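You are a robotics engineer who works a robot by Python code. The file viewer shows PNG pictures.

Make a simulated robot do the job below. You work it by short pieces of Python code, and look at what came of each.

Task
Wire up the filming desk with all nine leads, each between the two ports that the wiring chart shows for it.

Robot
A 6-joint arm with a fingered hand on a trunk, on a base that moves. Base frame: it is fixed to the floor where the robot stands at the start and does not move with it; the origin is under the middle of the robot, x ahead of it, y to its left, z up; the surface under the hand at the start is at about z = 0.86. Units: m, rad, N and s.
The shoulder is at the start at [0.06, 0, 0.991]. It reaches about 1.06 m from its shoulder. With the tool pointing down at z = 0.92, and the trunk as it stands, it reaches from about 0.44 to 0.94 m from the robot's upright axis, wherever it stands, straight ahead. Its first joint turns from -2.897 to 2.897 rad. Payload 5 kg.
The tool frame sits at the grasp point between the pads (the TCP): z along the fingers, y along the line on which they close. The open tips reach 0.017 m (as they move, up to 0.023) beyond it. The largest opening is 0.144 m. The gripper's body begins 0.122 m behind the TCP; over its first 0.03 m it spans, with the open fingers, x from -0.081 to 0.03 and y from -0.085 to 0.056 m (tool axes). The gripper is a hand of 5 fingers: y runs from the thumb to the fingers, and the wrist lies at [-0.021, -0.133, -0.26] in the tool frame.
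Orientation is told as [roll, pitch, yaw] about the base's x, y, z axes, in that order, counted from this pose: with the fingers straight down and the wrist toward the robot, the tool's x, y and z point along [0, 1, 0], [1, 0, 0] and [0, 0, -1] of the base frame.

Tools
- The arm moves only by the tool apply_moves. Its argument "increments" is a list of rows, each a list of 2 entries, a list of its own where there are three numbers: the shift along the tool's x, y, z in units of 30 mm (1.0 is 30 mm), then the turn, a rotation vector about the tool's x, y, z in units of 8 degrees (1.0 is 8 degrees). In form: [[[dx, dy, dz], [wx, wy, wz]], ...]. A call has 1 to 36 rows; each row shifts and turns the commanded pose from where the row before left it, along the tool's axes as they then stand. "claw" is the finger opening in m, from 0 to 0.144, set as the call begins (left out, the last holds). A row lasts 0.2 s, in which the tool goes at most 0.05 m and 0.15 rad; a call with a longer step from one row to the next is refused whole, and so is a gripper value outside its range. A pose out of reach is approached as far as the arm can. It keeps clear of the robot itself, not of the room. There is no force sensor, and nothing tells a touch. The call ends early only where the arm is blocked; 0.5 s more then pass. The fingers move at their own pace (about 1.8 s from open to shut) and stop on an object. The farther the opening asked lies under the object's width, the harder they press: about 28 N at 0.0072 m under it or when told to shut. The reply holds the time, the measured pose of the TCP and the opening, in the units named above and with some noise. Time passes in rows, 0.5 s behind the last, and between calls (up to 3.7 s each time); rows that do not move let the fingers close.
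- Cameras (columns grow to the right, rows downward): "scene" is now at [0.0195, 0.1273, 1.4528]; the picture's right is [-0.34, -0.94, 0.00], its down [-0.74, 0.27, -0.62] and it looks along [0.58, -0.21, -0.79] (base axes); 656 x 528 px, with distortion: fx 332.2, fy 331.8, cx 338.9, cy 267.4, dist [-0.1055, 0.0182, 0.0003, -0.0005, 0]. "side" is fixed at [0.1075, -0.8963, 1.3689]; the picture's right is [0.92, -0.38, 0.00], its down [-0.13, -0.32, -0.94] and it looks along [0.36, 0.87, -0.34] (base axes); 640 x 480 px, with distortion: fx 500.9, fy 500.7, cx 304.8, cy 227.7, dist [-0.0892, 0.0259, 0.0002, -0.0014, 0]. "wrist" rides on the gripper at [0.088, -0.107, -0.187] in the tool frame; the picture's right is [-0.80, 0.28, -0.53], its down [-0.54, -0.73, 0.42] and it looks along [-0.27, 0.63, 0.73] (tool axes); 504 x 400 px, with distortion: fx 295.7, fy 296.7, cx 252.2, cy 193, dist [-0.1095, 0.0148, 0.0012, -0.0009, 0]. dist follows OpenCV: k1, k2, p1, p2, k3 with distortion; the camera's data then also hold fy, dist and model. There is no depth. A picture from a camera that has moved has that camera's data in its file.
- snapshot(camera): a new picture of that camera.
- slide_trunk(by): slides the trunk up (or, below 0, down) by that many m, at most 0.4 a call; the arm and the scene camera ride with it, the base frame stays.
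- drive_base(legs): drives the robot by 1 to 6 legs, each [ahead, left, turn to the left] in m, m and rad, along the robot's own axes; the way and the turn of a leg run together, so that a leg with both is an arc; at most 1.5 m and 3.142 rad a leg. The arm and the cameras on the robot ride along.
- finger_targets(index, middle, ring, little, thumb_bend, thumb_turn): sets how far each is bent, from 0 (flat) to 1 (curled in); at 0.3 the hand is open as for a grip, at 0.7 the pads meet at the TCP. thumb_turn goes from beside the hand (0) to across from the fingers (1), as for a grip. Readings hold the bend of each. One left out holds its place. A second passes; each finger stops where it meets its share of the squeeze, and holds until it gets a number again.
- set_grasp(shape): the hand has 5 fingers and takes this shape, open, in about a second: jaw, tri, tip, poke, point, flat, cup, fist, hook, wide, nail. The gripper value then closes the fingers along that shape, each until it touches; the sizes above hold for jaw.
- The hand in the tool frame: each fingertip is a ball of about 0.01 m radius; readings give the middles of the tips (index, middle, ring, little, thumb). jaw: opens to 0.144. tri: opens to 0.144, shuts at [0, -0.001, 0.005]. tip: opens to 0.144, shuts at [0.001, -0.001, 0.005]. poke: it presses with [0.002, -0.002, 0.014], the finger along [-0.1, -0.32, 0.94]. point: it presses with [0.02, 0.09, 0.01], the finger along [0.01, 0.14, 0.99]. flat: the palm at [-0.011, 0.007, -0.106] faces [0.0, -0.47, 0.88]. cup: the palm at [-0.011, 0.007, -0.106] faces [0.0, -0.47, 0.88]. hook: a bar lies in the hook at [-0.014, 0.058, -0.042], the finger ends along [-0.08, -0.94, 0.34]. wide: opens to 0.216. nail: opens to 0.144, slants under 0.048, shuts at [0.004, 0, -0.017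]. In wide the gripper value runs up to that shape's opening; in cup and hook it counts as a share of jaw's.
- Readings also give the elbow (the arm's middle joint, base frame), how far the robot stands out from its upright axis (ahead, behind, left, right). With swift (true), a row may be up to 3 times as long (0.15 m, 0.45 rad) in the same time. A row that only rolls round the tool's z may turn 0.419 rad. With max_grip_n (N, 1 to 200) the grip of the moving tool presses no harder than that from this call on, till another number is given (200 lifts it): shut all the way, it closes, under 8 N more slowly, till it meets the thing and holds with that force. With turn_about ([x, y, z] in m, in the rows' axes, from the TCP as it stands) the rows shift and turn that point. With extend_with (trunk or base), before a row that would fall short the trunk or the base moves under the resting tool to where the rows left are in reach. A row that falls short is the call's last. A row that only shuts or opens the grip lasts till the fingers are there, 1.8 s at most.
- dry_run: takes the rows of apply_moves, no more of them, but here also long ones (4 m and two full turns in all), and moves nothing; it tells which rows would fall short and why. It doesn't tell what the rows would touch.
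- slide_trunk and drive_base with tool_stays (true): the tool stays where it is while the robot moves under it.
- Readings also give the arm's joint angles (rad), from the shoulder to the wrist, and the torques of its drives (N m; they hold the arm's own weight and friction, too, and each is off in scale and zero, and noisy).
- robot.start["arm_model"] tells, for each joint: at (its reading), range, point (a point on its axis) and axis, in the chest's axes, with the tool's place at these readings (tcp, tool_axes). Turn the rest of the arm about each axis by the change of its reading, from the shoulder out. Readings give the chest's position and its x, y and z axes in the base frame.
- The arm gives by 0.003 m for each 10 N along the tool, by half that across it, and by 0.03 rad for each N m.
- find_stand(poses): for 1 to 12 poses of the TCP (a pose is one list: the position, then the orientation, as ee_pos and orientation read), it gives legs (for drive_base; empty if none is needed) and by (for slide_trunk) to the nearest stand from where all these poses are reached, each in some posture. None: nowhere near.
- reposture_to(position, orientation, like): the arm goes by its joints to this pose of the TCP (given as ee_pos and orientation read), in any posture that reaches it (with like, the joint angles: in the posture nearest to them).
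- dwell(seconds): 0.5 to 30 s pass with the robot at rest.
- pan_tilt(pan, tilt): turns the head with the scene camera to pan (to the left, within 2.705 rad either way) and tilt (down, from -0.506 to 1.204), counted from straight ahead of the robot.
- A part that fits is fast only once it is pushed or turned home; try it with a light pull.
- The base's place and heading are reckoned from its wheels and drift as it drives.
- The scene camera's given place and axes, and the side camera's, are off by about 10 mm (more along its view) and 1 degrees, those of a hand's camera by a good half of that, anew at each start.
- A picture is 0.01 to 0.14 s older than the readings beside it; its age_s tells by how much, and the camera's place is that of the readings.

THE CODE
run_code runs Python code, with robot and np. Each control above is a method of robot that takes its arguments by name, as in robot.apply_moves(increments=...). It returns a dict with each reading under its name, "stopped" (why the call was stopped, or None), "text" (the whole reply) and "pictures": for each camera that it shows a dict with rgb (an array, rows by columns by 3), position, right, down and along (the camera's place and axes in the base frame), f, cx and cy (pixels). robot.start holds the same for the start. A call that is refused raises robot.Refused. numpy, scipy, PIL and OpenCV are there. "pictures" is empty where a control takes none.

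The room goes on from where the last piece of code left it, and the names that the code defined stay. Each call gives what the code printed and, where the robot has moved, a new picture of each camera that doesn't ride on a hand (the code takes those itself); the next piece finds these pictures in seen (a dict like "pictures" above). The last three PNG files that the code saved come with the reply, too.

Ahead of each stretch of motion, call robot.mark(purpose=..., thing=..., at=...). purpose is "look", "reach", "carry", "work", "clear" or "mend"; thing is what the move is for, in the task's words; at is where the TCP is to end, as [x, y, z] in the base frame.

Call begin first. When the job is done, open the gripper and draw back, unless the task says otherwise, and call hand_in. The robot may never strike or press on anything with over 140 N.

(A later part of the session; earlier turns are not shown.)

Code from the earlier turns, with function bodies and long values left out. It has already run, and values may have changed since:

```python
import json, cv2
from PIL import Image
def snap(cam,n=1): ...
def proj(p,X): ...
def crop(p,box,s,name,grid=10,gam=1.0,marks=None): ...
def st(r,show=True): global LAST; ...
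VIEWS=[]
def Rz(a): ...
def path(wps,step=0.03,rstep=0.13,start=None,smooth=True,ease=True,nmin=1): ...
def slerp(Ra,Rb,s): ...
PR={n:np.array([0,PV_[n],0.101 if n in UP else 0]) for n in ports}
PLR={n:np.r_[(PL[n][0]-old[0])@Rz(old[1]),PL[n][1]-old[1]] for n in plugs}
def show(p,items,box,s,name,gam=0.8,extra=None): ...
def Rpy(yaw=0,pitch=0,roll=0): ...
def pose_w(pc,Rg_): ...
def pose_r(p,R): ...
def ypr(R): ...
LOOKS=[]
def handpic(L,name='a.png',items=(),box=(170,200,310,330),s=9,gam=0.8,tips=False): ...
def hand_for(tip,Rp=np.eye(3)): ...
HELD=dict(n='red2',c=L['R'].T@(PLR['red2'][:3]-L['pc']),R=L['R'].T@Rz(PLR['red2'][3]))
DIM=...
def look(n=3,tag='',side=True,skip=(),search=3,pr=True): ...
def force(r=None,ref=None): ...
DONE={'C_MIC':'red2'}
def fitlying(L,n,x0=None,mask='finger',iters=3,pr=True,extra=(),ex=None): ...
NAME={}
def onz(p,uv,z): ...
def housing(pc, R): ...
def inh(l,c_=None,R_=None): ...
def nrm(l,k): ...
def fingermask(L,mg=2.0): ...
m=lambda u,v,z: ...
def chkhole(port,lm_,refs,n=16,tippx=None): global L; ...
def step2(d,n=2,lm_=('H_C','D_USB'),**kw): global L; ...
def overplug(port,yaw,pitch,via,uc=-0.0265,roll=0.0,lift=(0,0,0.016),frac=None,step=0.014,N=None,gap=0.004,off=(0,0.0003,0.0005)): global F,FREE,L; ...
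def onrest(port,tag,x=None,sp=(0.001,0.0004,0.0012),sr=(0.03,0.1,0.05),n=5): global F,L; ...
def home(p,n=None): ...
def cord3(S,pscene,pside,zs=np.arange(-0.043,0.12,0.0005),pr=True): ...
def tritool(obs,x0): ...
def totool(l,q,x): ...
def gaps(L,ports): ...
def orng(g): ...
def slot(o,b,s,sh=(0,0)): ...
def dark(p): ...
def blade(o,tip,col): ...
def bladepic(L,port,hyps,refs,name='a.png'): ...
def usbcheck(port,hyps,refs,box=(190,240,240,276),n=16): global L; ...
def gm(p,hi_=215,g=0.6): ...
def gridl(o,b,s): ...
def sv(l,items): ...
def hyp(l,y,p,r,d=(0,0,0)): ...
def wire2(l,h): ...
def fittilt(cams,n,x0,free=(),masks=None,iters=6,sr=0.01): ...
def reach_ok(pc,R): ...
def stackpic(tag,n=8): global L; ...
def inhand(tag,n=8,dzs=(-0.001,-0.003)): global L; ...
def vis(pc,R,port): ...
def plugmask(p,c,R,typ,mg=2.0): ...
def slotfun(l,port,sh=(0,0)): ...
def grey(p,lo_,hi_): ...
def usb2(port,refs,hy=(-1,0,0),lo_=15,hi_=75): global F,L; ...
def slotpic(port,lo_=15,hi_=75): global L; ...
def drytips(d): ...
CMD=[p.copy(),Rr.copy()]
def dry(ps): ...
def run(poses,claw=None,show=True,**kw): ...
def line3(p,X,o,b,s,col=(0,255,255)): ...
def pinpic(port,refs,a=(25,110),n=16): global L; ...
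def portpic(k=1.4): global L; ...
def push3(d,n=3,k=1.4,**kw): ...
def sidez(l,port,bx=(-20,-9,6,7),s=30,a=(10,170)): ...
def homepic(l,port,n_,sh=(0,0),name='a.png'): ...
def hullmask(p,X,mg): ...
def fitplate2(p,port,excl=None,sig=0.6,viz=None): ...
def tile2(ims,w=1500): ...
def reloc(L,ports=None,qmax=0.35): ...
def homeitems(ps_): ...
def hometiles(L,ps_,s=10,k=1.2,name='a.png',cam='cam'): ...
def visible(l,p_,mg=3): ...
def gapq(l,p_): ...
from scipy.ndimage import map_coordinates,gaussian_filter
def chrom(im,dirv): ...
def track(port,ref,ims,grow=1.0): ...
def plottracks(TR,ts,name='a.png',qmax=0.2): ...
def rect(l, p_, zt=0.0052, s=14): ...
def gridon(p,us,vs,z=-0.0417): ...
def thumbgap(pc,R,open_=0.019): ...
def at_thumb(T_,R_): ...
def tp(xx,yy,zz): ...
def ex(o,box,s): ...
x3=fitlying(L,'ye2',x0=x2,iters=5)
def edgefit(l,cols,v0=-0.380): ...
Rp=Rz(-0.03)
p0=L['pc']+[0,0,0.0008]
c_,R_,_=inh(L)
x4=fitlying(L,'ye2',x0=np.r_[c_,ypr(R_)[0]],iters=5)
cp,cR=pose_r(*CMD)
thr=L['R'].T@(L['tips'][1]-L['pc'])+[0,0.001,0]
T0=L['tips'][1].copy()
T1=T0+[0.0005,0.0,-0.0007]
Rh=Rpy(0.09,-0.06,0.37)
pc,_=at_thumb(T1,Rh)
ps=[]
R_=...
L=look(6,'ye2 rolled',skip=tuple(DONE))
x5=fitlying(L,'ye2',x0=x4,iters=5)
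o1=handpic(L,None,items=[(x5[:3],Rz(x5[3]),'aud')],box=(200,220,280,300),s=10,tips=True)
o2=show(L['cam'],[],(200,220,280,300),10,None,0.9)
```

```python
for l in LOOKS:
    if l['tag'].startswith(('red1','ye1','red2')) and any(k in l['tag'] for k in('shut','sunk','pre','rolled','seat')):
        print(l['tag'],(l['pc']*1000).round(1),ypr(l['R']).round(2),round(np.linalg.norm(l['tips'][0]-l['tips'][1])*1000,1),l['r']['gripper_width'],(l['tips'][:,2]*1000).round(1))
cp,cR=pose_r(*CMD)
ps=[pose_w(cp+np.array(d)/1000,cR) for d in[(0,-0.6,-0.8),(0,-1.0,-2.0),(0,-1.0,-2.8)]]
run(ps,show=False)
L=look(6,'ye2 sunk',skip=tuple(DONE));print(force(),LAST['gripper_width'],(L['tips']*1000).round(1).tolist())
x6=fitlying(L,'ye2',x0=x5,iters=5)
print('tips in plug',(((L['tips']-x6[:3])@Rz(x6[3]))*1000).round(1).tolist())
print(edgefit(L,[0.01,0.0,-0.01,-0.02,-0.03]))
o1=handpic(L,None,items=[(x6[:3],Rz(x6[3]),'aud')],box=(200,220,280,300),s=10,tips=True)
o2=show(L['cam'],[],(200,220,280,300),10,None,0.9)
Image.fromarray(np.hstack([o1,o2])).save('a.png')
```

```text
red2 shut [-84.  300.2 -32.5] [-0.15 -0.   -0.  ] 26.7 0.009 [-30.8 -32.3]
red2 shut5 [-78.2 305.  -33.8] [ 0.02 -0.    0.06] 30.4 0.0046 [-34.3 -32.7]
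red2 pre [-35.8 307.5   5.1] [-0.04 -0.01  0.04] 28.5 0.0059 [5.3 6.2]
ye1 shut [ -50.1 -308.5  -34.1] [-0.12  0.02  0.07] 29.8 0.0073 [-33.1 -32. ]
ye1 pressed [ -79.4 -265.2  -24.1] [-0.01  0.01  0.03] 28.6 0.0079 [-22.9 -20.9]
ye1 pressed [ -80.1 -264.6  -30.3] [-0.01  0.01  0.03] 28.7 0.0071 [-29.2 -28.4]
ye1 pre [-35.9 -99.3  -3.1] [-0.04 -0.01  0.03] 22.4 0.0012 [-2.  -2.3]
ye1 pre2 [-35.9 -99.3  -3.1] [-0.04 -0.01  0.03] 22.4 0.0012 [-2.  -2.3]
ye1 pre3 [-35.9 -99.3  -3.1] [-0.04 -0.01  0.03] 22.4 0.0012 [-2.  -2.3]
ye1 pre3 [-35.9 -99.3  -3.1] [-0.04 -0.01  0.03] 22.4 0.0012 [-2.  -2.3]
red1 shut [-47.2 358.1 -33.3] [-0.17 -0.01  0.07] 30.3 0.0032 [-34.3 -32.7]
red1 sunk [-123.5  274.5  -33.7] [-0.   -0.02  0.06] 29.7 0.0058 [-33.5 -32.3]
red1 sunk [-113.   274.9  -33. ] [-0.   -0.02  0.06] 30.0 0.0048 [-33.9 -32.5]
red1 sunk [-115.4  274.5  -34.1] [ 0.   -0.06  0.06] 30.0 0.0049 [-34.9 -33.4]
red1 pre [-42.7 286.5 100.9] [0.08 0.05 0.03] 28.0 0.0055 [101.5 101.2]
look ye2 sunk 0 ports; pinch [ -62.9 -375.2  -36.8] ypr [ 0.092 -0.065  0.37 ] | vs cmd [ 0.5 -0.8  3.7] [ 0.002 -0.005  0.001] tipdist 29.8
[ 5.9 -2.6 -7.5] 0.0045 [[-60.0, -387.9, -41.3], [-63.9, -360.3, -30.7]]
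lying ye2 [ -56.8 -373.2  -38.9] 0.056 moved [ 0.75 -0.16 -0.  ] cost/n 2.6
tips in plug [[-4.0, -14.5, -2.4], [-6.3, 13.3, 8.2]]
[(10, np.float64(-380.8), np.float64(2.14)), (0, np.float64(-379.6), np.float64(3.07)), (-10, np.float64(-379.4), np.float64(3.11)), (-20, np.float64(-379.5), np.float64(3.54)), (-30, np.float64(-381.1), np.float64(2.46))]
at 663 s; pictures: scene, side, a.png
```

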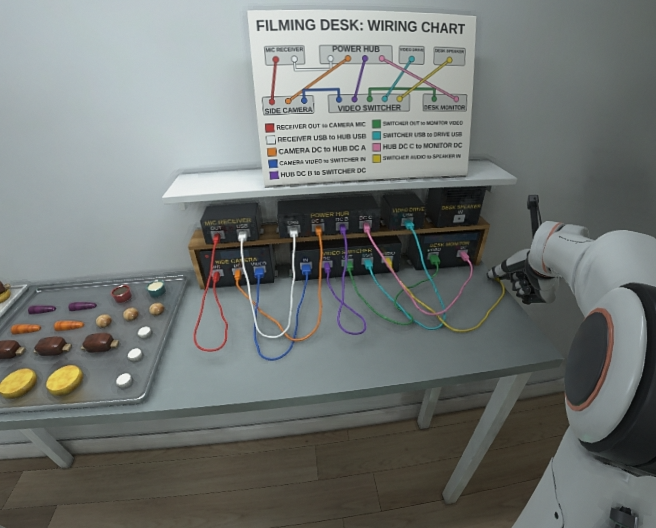

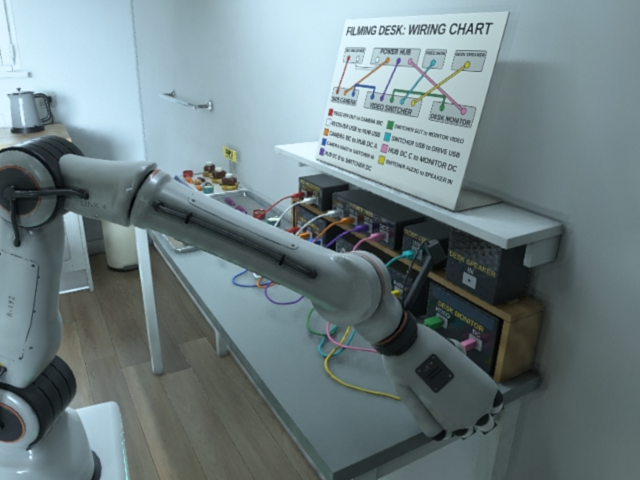

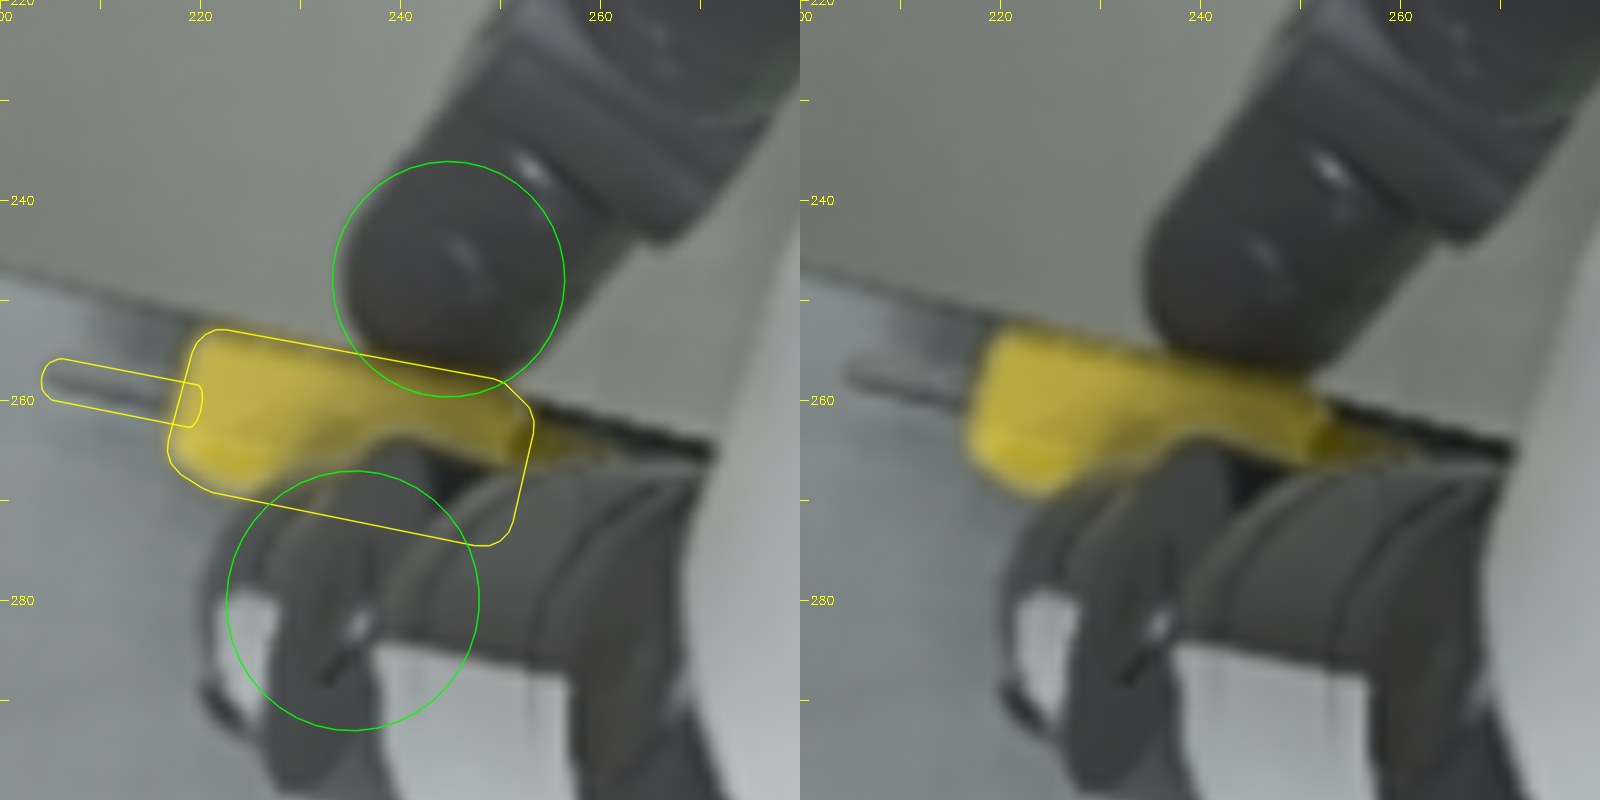

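```python
cp,cR=pose_r(*CMD)
thr=L['R'].T@(L['tips'][1]-L['pc']);off_=np.array([0.0,-0.0012,0.0008])
T0=L['tips'][1].copy();Rh=Rpy(0.09,-0.06,0.445)
ps=[pose_w(*at_thumb(T0+np.array(d)/1000,slerp(cR,Rh,f))) for d,f in[((0,-0.8,-0.3),0.0),((0,-1.8,-0.2),0.3),((0,-2.0,-0.4),0.75),((0,-2.0,-0.6),1)]]
print((cp*1000).round(1),dry(ps),[(pose_r(*p)[0]*1000).round(1).tolist() for p in ps])
run(ps,show=False)
L=look(6,'ye2 rolled2',skip=tuple(DONE));print(force(),LAST['gripper_width'],(L['tips']*1000).round(1).tolist())
x7=fitlying(L,'ye2',x0=x6,iters=5)
print('tips in plug',(((L['tips']-x7[:3])@Rz(x7[3]))*1000).round(1).tolist())
print(edgefit(L,[0.01,0.0,-0.01,-0.02,-0.03]))
r_=fittilt([L['cam']],'ye2',np.r_[x7[:2],x7[3],0],masks=[fingermask(L,0.5)],sr=0.3)
o1=handpic(L,None,items=[r_[0]+('aud',)],box=(200,220,280,300),s=10,tips=True)
o2=show(L['cam'],[],(200,220,280,300),10,None,0.9)
Image.fromarray(np.hstack([o1,o2])).save('a.png')
```

```text
[ -63.4 -374.4  -40.5] every row is in reach [[-63.0, -374.8, -37.9], [-63.0, -375.7, -38.1], [-63.0, -375.6, -38.8], [-63.0, -375.5, -39.3]]
look ye2 rolled2 0 ports; pinch [ -61.3 -376.9  -36.6] ypr [ 0.094 -0.063  0.446] | vs cmd [ 1.6 -1.4  2.7] [ 0.004 -0.003  0.001] tipdist 30.0
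[ 4.1  0.1 -2.8] 0.0044 [[-58.4, -389.1, -42.1], [-61.4, -362.1, -29.5]]
lying ye2 [ -55.4 -375.   -38.9] 0.049 moved [ 1.36 -1.85 -0.01] cost/n 2.4
tips in plug [[-3.6, -13.9, -3.2], [-5.3, 13.2, 9.4]]
[(10, np.float64(-381.7), np.float64(1.53)), (0, np.float64(-380.5), np.float64(4.11)), (-10, np.float64(-380.4), np.float64(3.78)), (-20, np.float64(-380.6), np.float64(4.07)), (-30, np.float64(-381.9), np.float64(2.5))]
[ -55.4 -375. ] [ 0.04  -0.    -0.014] [] sd [0.012 0.07  0.056] cost/n 2.49
at 664 s; pictures: scene, side, a.png
```

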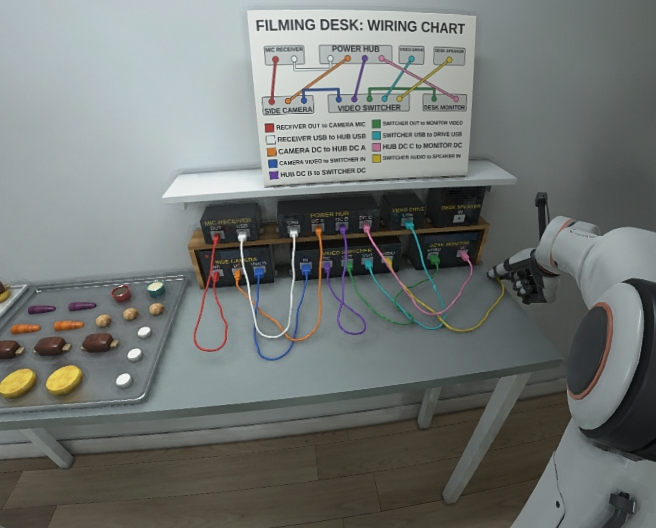

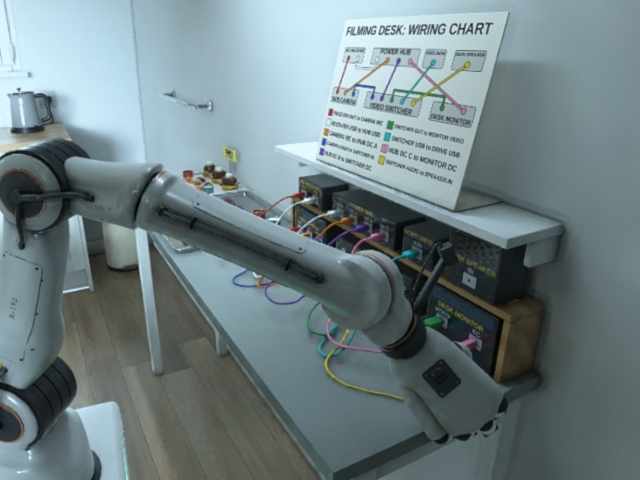

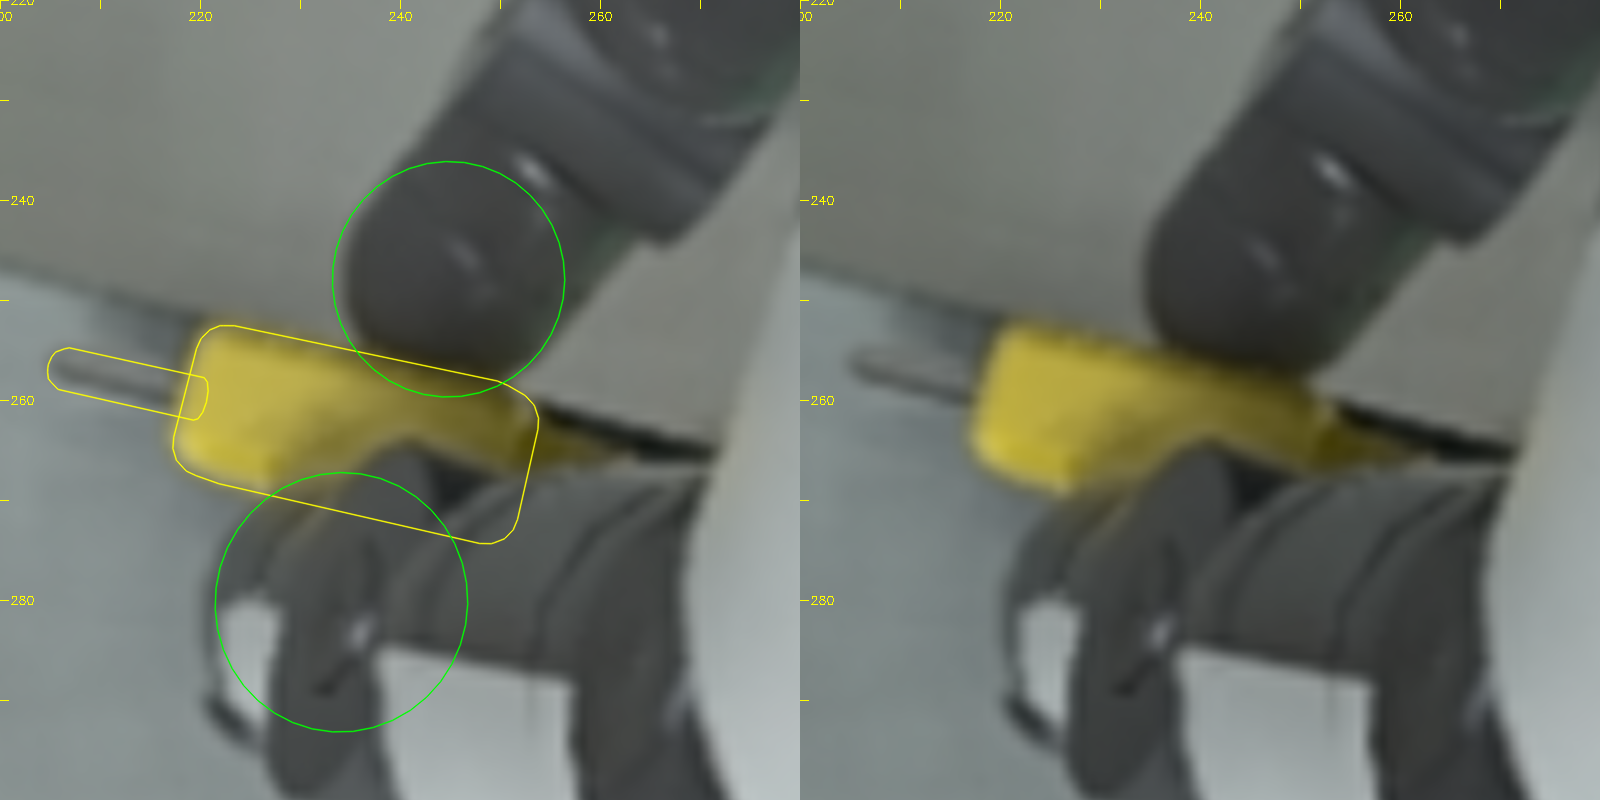

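```python
REFS=[dict(side=snap('side',24))]
PLR['ye2']=x7
HELD.update(c=L['R'].T@(x7[:3]-L['pc']),R=L['R'].T@Rz(0.045));HELD['c0']=HELD['c'];HELD['R0']=HELD['R'];print(HELD['c']*1000,ypr(HELD['R']))
cp,cR=pose_r(*CMD)
pcE,RhE=hand_for(PR['S_IN']+[-0.005,0,0],Rpy(0.015,-0.02,0));print(pcE*1000,ypr(RhE),vis(pcE,RhE,'S_IN'))
robot.mark(purpose='carry',thing=NAME['ye2']+' to SPEAKER IN',at=pose_w(pcE,RhE)[0].tolist())
p0=np.array([cp[0],cp[1],L['pc'][2]])
ps=[pose_w(p0+np.array(d)/1000,cR) for d in[(0,0,0.3),(0,0,2),(0,1.5,6),(-0.5,5,12),(-1,9,17),(-1,11,19)]]
print(dry(ps+[pose_w(pcE,RhE),pose_w(pcE+[0.02,0,0],RhE)]))
run(ps,claw=0.0,max_grip_n=15,show=False)
out=inhand('ye2 lifted',dzs=(-0.001,-0.003))
```

```text
[ 5.8893 -0.0112 -2.9649] [-0.0714  0.0352 -0.4485]
[ -38.4379 -272.0657  102.6375] [ 0.0643 -0.0826  0.4447] (array([ 7.2, 15.7]), array([-117., -253.,  326.]))
every row is in reach
look ye2 lifted 0 ports; pinch [ -63.2 -365.5  -17. ] ypr [ 0.093 -0.062  0.444] | vs cmd [ 0.8 -1.   0.6] [ 0.003 -0.002 -0.001] tipdist 29.0
[4.3 0.6 0.5] 0.0072 [0.0011, 0.0136, 0.0065] [-0.0006, -0.0153, 0.0041]
ye2 c [ -59.1 -364.6  -17.6] ypr [0.109 0.092 0.007] sd [0.19 0.1  0.2  0.01 0.05 0.05] cost/n 2.1
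   in hand [ 4.1  0.1 -0.9] [-0.052  0.146 -0.441] tips [[-2.5, -13.9, -5.4], [-5.2, 12.8, 5.6]]
ye2 c [ -58.4 -364.8  -19.4] ypr [0.111 0.086 0.004] sd [0.19 0.1  0.2  0.01 0.05 0.05] cost/n 2.1
   in hand [ 4.7 -0.9 -2.5] [-0.048  0.141 -0.444] tips [[-3.4, -13.6, -3.7], [-6.0, 13.1, 7.4]]
at 666 s; pictures: scene, side, a.png
```

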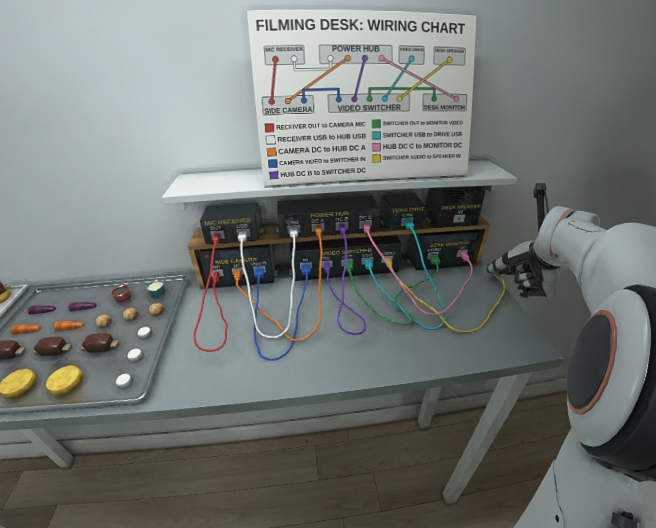

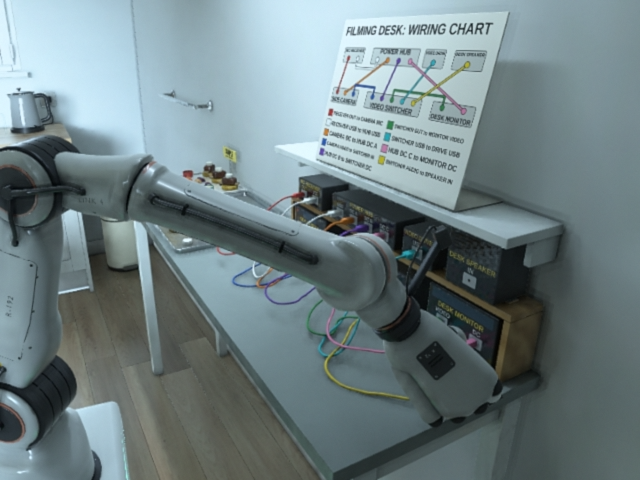

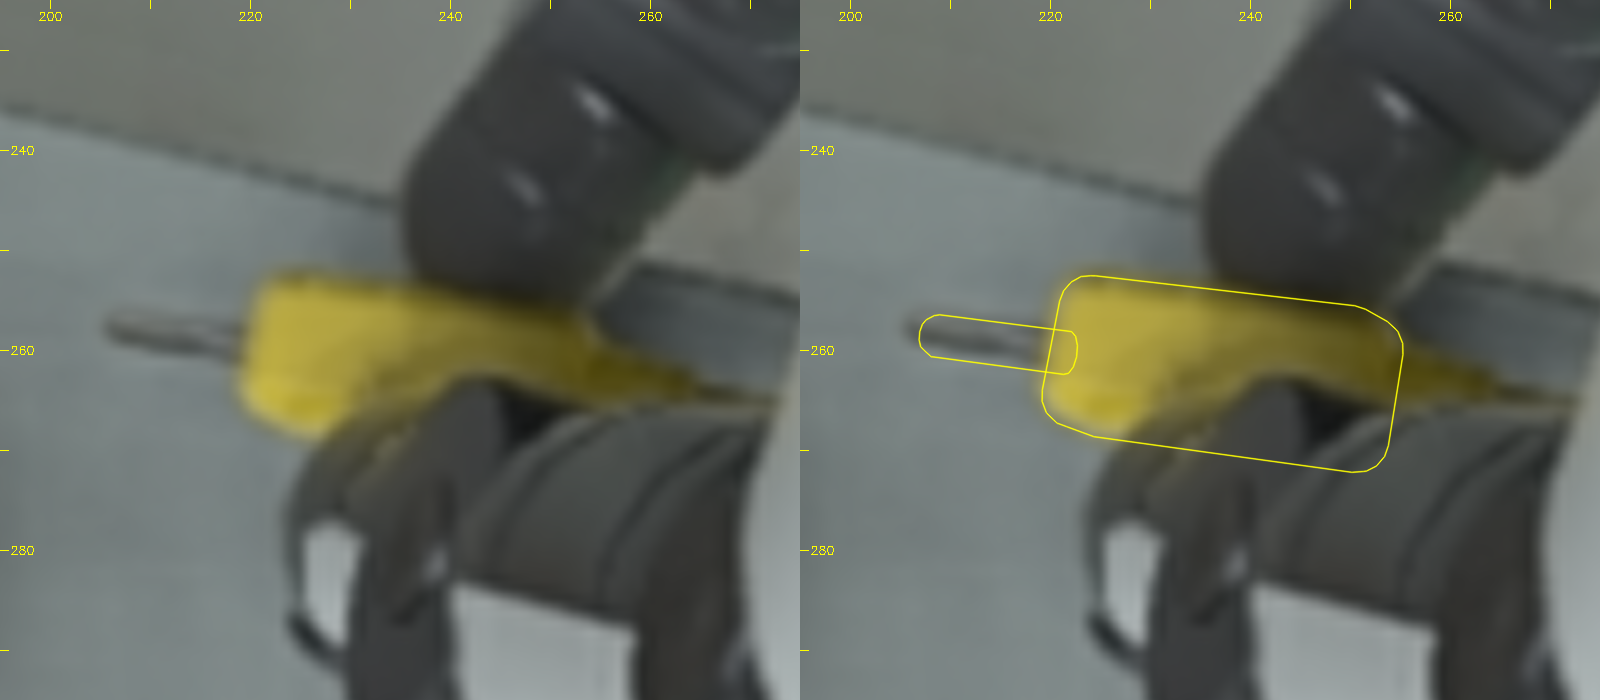

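```python
L['side']['rgb']=snap('side',24)['rgb']
c_,R_=out[1];b=proj(L['side'],c_)[0].round();print(b,L['side']['position'],L.keys())
p=dict(L['side']);p['rgb']=np.clip(p['rgb']*1.6,0,255)
o1=show(p,[(c_,R_,'aud')],(b[0]-20,b[1]-20,b[0]+24,b[1]+16),18,None,0.8);o2=show(p,[],(b[0]-20,b[1]-20,b[0]+24,b[1]+16),18,None,0.8)
Image.fromarray(np.hstack([o1,o2])).save('a.png')
sc=snap('scene',24);Image.fromarray(crop(sc,np.array((478,252,518,286),float),20,None)).save('b.png')
d=L['side']['position']-PR['S_IN'];print(d/np.linalg.norm(d))
```

```text
[477. 384.] [-0.5858 -0.7756  0.4608] dict_keys(['cam', 'pc', 'R', 'tips', 'r', 'cmd', 'tag', 'i', 'side'])
[-0.6865 -0.5925  0.4216]
at 666 s; pictures: a.png, b.png
```

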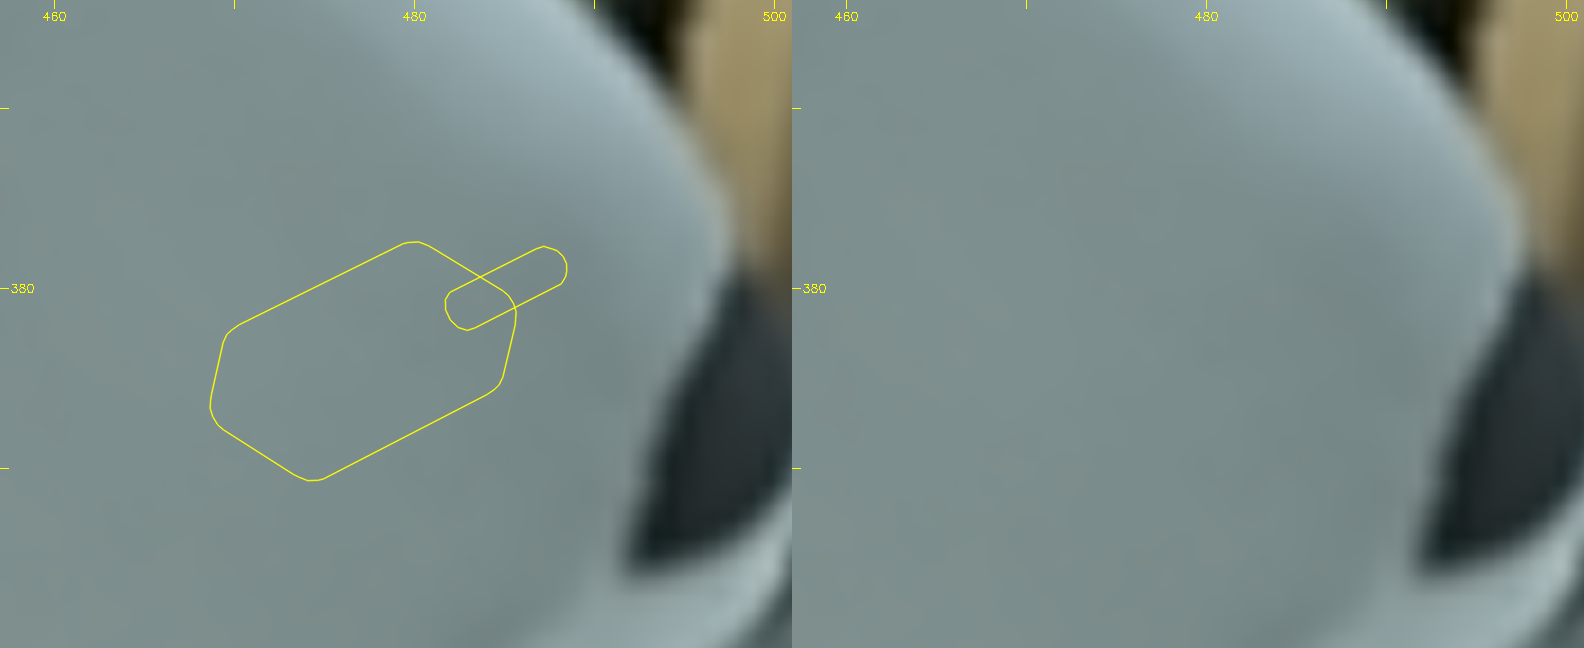

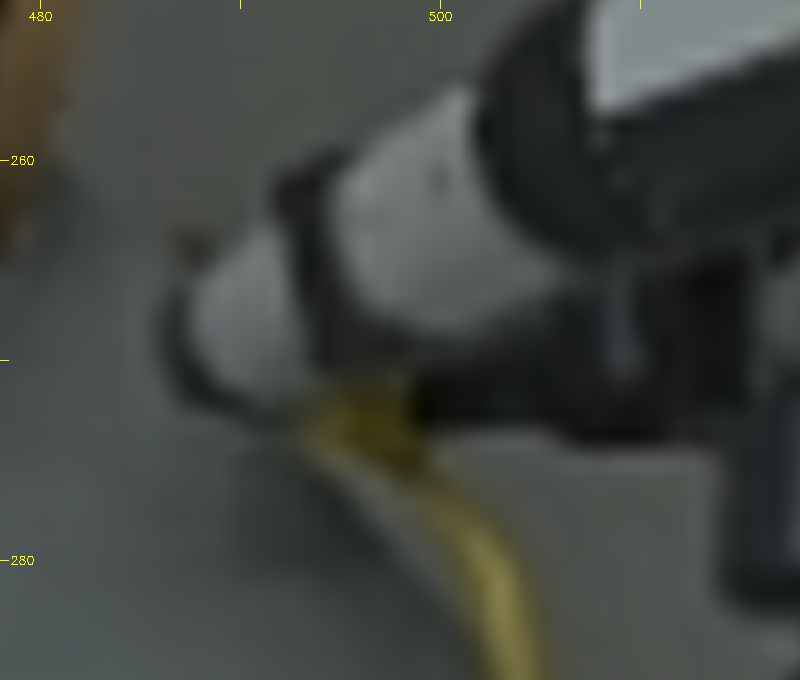

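```python
rows=[]
for i,l in enumerate(LOOKS):
    if 'side' in l and l['side'] is not None and l['tag'].split()[0] in('pi2','te2','gr2','ye2','ye1') :
        d=l['side']['position']-l['pc'];d=l['R'].T@d/np.linalg.norm(d);rows.append((i,l['tag'],d.round(2)))
for r_ in rows: print(r_)
d=L['side']['position']-PR['S_IN']+[0.038,0,0];d/=np.linalg.norm(d)
for ro in(0,0.1,0.2,0.3,0.44): print(ro,(Rpy(0.0,-0.1,ro).T@d).round(2))
```

```text
(106, 'gr2 hover', array([-0.49, -0.68,  0.55]))
(107, 'gr2 open', array([-0.51, -0.65,  0.56]))
(108, 'gr2 shut', array([-0.51, -0.65,  0.56]))
(109, 'gr2 pre', array([-0.58, -0.6 ,  0.55]))
(110, 'gr2 pre2', array([-0.58, -0.6 ,  0.55]))
(111, 'gr2 feed', array([-0.58, -0.6 ,  0.55]))
(112, 'gr2 seq', array([-0.58, -0.6 ,  0.55]))
(113, 'gr2 push', array([-0.58, -0.6 ,  0.55]))
(114, 'gr2 seq', array([-0.58, -0.6 ,  0.55]))
(115, 'gr2 seq', array([-0.58, -0.6 ,  0.55]))
(116, 'gr2 hanging', array([-0.59, -0.61,  0.52]))
(119, 'gr2 beside', array([-0.69, -0.51,  0.51]))
(120, 'gr2 nudged', array([-0.69, -0.5 ,  0.52]))
(121, 'gr2 swung', array([-0.6 , -0.62,  0.52]))
(122, 'gr2 skew shut', array([-0.51, -0.66,  0.55]))
(123, 'gr2 skew shut', array([-0.51, -0.66,  0.55]))
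(124, 'gr2 over pink', array([-0.76, -0.33,  0.56]))
(126, 'gr2 pressed', array([-0.62, -0.55,  0.56]))
(127, 'gr2 eased', array([-0.6 , -0.56,  0.57]))
(128, 'gr2 pre', array([-0.63, -0.56,  0.53]))
(129, 'gr2 feed', array([-0.64, -0.56,  0.53]))
(130, 'gr2 push', array([-0.64, -0.56,  0.52]))
(131, 'gr2 push', array([-0.65, -0.56,  0.52]))
(132, 'gr2 push', array([-0.64, -0.56,  0.52]))
(133, 'gr2 pull', array([-0.64, -0.56,  0.52]))
(160, 'te2 hover wide', array([-0.63, -0.5 ,  0.59]))
(163, 'te2 side', array([-0.63, -0.49,  0.6 ]))
(164, 'te2 swept', array([-0.61, -0.52,  0.6 ]))
(185, 'te2 nail wide', array([-0.91, -0.38,  0.18]))
(186, 'te2 nail hover', array([-0.87, -0.44,  0.22]))
(187, 'te2 nail open', array([-0.87, -0.45,  0.23]))
(188, 'te2 nail shut', array([-0.87, -0.45,  0.22]))
(189, 'te2 over pi1', array([-0.9 , -0.37,  0.22]))
(190, 'te2 on pi1', array([-0.9 , -0.37,  0.23]))
(191, 'te2 let go', array([-0.9 , -0.37,  0.23]))
(192, 'te2 nudged', array([-0.9 , -0.37,  0.23]))
(193, 'te2 tip wide', array([-0.37, -0.75,  0.55]))
(194, 'te2 tip open', array([-0.31, -0.78,  0.54]))
(195, 'te2 tip shut', array([-0.31, -0.78,  0.54]))
(196, 'te2 pre', array([-0.6 , -0.68,  0.42]))
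(197, 'te2 pre2', array([-0.6 , -0.68,  0.42]))
(198, 'te2 feed', array([-0.58, -0.7 ,  0.42]))
(199, 'te2 feed', array([-0.58, -0.7 ,  0.42]))
(200, 'te2 swung', array([-0.58, -0.7 ,  0.42]))
(201, 'te2 backed', array([-0.58, -0.7 ,  0.42]))
(202, 'te2 backed', array([-0.58, -0.7 ,  0.42]))
(203, 'te2 feed', array([-0.58, -0.7 ,  0.42]))
(204, 'te2 feed', array([-0.58, -0.7 ,  0.42]))
(205, 'te2 feed', array([-0.58, -0.7 ,  0.42]))
(206, 'te2 feed', array([-0.58, -0.7 ,  0.42]))
(207, 'te2 feed', array([-0.58, -0.7 ,  0.42]))
(208, 'te2 push', array([-0.59, -0.7 ,  0.42]))
(209, 'te2 push', array([-0.59, -0.69,  0.42]))
(210, 'te2 push', array([-0.59, -0.69,  0.42]))
(211, 'te2 pull', array([-0.59, -0.69,  0.42]))
(212, 'ye1 hover', array([-0.56, -0.58,  0.59]))
(214, 'ye1 open', array([-0.56, -0.57,  0.6 ]))
(215, 'ye1 shut', array([-0.56, -0.57,  0.6 ]))
(216, 'ye1 over pi2', array([-0.59, -0.58,  0.56]))
(217, 'ye1 pressed', array([-0.58, -0.58,  0.57]))
(218, 'ye1 pressed', array([-0.58, -0.57,  0.58]))
(219, 'ye1 lifted', array([-0.59, -0.58,  0.56]))
(221, 'ye1 pre', array([-0.53, -0.69,  0.5 ]))
(222, 'ye1 pre2', array([-0.53, -0.69,  0.5 ]))
(223, 'ye1 pre3', array([-0.53, -0.69,  0.5 ]))
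(224, 'ye1 pre3', array([-0.53, -0.69,  0.5 ]))
(225, 'ye1 feed', array([-0.52, -0.7 ,  0.49]))
(226, 'ye1 feed', array([-0.52, -0.7 ,  0.49]))
(227, 'ye1 push', array([-0.53, -0.7 ,  0.49]))
(228, 'ye1 push', array([-0.52, -0.7 ,  0.49]))
(229, 'ye1 push', array([-0.52, -0.7 ,  0.49]))
(230, 'ye1 regrip open', array([-0.53, -0.7 ,  0.48]))
(231, 'ye1 push', array([-0.52, -0.7 ,  0.49]))
(232, 'ye1 push', array([-0.53, -0.69,  0.49]))
(233, 'ye1 push', array([-0.53, -0.69,  0.49]))
(234, 'ye1 push', array([-0.53, -0.69,  0.49]))
(235, 'ye1 pull', array([-0.54, -0.69,  0.49]))
(236, 'pi2 hover', array([-0.56, -0.58,  0.59]))
(237, 'pi2 open', array([-0.55, -0.57,  0.61]))
(238, 'pi2 shut', array([-0.55, -0.57,  0.61]))
(239, 'pi2 pre', array([-0.66, -0.51,  0.55]))
(240, 'pi2 pre', array([-0.66, -0.51,  0.55]))
(241, 'pi2 feed', array([-0.66, -0.51,  0.55]))
(242, 'pi2 push', array([-0.66, -0.51,  0.55]))
(243, 'pi2 push', array([-0.66, -0.51,  0.55]))
(244, 'pi2 push', array([-0.67, -0.51,  0.54]))
(245, 'pi2 push', array([-0.67, -0.51,  0.55]))
(246, 'pi2 pull', array([-0.67, -0.5 ,  0.55]))
(453, 'ye2 hover', array([-0.66, -0.41,  0.63]))
(454, 'ye2 hover', array([-0.66, -0.41,  0.63]))
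(455, 'ye2 sweep1', array([-0.54, -0.54,  0.65]))
(456, 'ye2 down', array([-0.29, -0.71,  0.64]))
(457, 'ye2 shut', array([-0.29, -0.68,  0.67]))
(458, 'ye2 at edge', array([-0.71, -0.27,  0.65]))
(459, 'ye2 rolled', array([-0.64, -0.16,  0.75]))
(460, 'ye2 sunk', array([-0.63, -0.16,  0.76]))
(461, 'ye2 rolled2', array([-0.64, -0.1 ,  0.76]))
(462, 'ye2 lifted', array([-0.65, -0.13,  0.75]))
0 [-0.62 -0.61  0.5 ]
0.1 [-0.62 -0.56  0.56]
0.2 [-0.62 -0.5   0.61]
0.3 [-0.62 -0.44  0.66]
0.44 [-0.62 -0.34  0.71]
at 666 s; pictures: none, as the robot has not moved
```

```python
os_=[]
for i in(239,454,455,458,128,124):
    l=LOOKS[i];p=dict(l['side']);p['rgb']=np.clip(p['rgb']*1.5,0,255);Rp=l['R']@np.eye(3);c=l['pc']+l['R']@np.array([0.005,0,-0.002]);b=proj(p,c)[0].round()
    o=show(p,[(c,Rp,'aud')],(b[0]-18,b[1]-20,b[0]+26,b[1]+14),12,None,0.8);cv2.putText(o,l['tag'],(30,40),0,0.7,(0,0,255),2);os_.append(o)
Image.fromarray(np.vstack([np.hstack(os_[:3]),np.hstack(os_[3:])])).save('a.png')
```

```text
at 666 s; pictures: a.png
```

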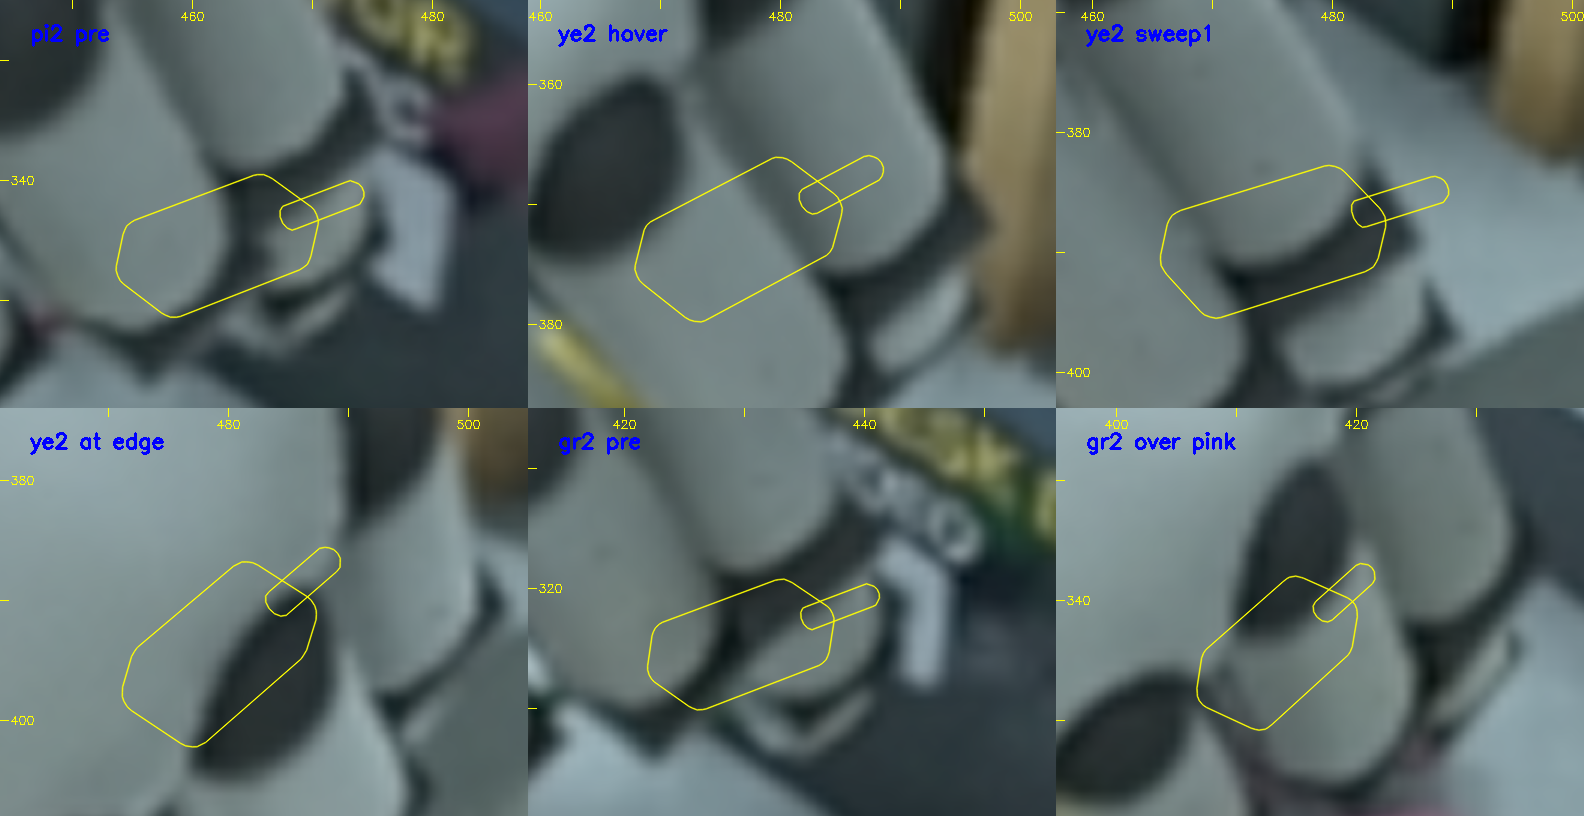

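```python
c_=(out[0][0]*0.3+out[1][0]*0.7);R_=Rpy(0.11,0.04,0.005)
HELD.update(c=L['R'].T@(c_-L['pc']),R=L['R'].T@R_);HELD['c0']=HELD['c'];HELD['R0']=HELD['R'];print(HELD['c']*1000,ypr(HELD['R']))
Rp=Rpy(-0.33,-0.01,-0.1);pc,Rh=hand_for(PR['S_IN']+[-0.011,0.0,0],Rp);print(pc*1000,ypr(Rh),vis(pc,Rh,'S_IN'))
cp,cR=pose_r(*CMD)
wp=[(m(-64,-357,25),slerp(cR,Rh,0.15)),(m(-62,-322,74),slerp(cR,Rh,0.55)),(pc+[-0.010,-0.004,-0.003],slerp(cR,Rh,0.95)),(pc,Rh)]
ps=path([pose_w(*w) for w in wp],step=0.018,rstep=0.1)
print(len(ps),dry(ps),min(housing(*pose_r(*p)) for p in ps))
for px in[(455,210),(509,13)]: print((onz(L['side'],px,0.213)*1000).round())
print([(pose_r(*p)[0]*1000).round().tolist() for p in ps])
```

```text
[ 4.5505 -0.6221 -2.033 ] [-0.0289  0.0992 -0.4405]
[ -41.4926 -259.6216  102.3222] [-0.3358 -0.1132  0.3394] (array([ 3.3, 11.1]), array([-105., -186.,  319.]))
13 every row is in reach 90.7
[ -14. -236.  213.]
[-3885. -3544.   213.]
[[-64.0, -363.0, -7.0], [-64.0, -361.0, 4.0], [-64.0, -359.0, 16.0], [-64.0, -354.0, 29.0], [-63.0, -345.0, 42.0], [-63.0, -335.0, 56.0], [-62.0, -325.0, 69.0], [-60.0, -312.0, 78.0], [-58.0, -298.0, 85.0], [-55.0, -285.0, 90.0], [-53.0, -273.0, 95.0], [-49.0, -265.0, 99.0], [-41.0, -260.0, 102.0]]
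at 666 s; pictures: scene, side
```

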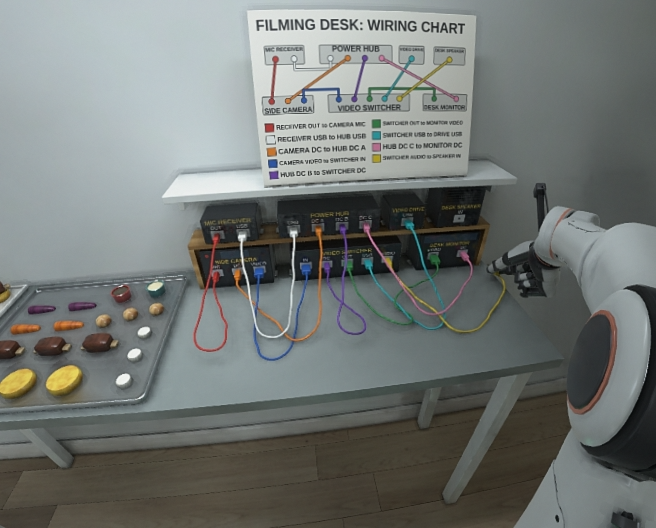

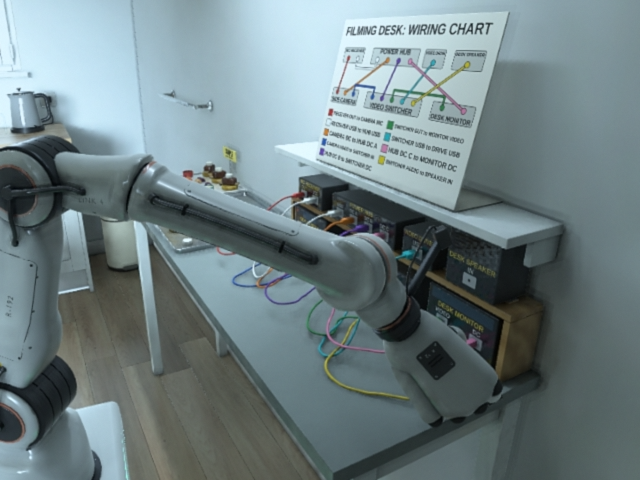

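```python
ps=path([pose_w(*w) for w in wp[:3]]+[pose_w(pc-[0.004,0.001,0.0005],Rh)],step=0.018,rstep=0.1)+[pose_w(pc-[0.0013,0,0],Rh),pose_w(pc,Rh)]
run(ps,show=False);FREE=LAST
L=look(12,'ye2 pre',skip=tuple(DONE));print(list(VIEWS[L['i']]['ob']),LAST['gripper_width'],LAST['fingertips'][0],LAST['fingertips'][4])
L['side']['rgb']=snap('side',32)['rgb']
b=proj(L['side'],PR['S_IN'])[0].round();p=dict(L['side']);p['rgb']=np.clip(p['rgb']*1.5,0,255)
def exs(o,bx,s): cv2.drawMarker(o,tuple(((proj(p,PR['S_IN'])[0]-bx[:2])*s).round().astype(int)),(0,255,0),0,12,1)
def exw(o,bx,s): cv2.drawMarker(o,tuple(((proj(L['cam'],PR['S_IN'])[0]-bx[:2])*s).round().astype(int)),(0,255,0),0,12,1)
sb=(b[0]-28,b[1]-10,b[0]+8,b[1]+14)
Image.fromarray(np.vstack([np.hstack([show(p,[inh(L)],sb,22,None,0.8,exs),show(p,[],sb,22,None,0.8)]),np.hstack([show(nrm(L,1.2),[inh(L)],(170,228,269,290),8,None,0.8,exw),show(nrm(L,1.2),[],(170,228,269,290),8,None,0.8)])])).save('a.png')
```

```text
look ye2 pre 0 ports; pinch [ -40.1 -259.3  103.1] ypr [-0.333 -0.112  0.342] | vs cmd [1.4 0.4 0.8] [0.003 0.    0.003] tipdist 29.7
[] 0.0055 [0.0024, 0.0138, 0.0055] [-0.0005, -0.0157, 0.004]
at 669 s; pictures: scene, side, a.png
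```

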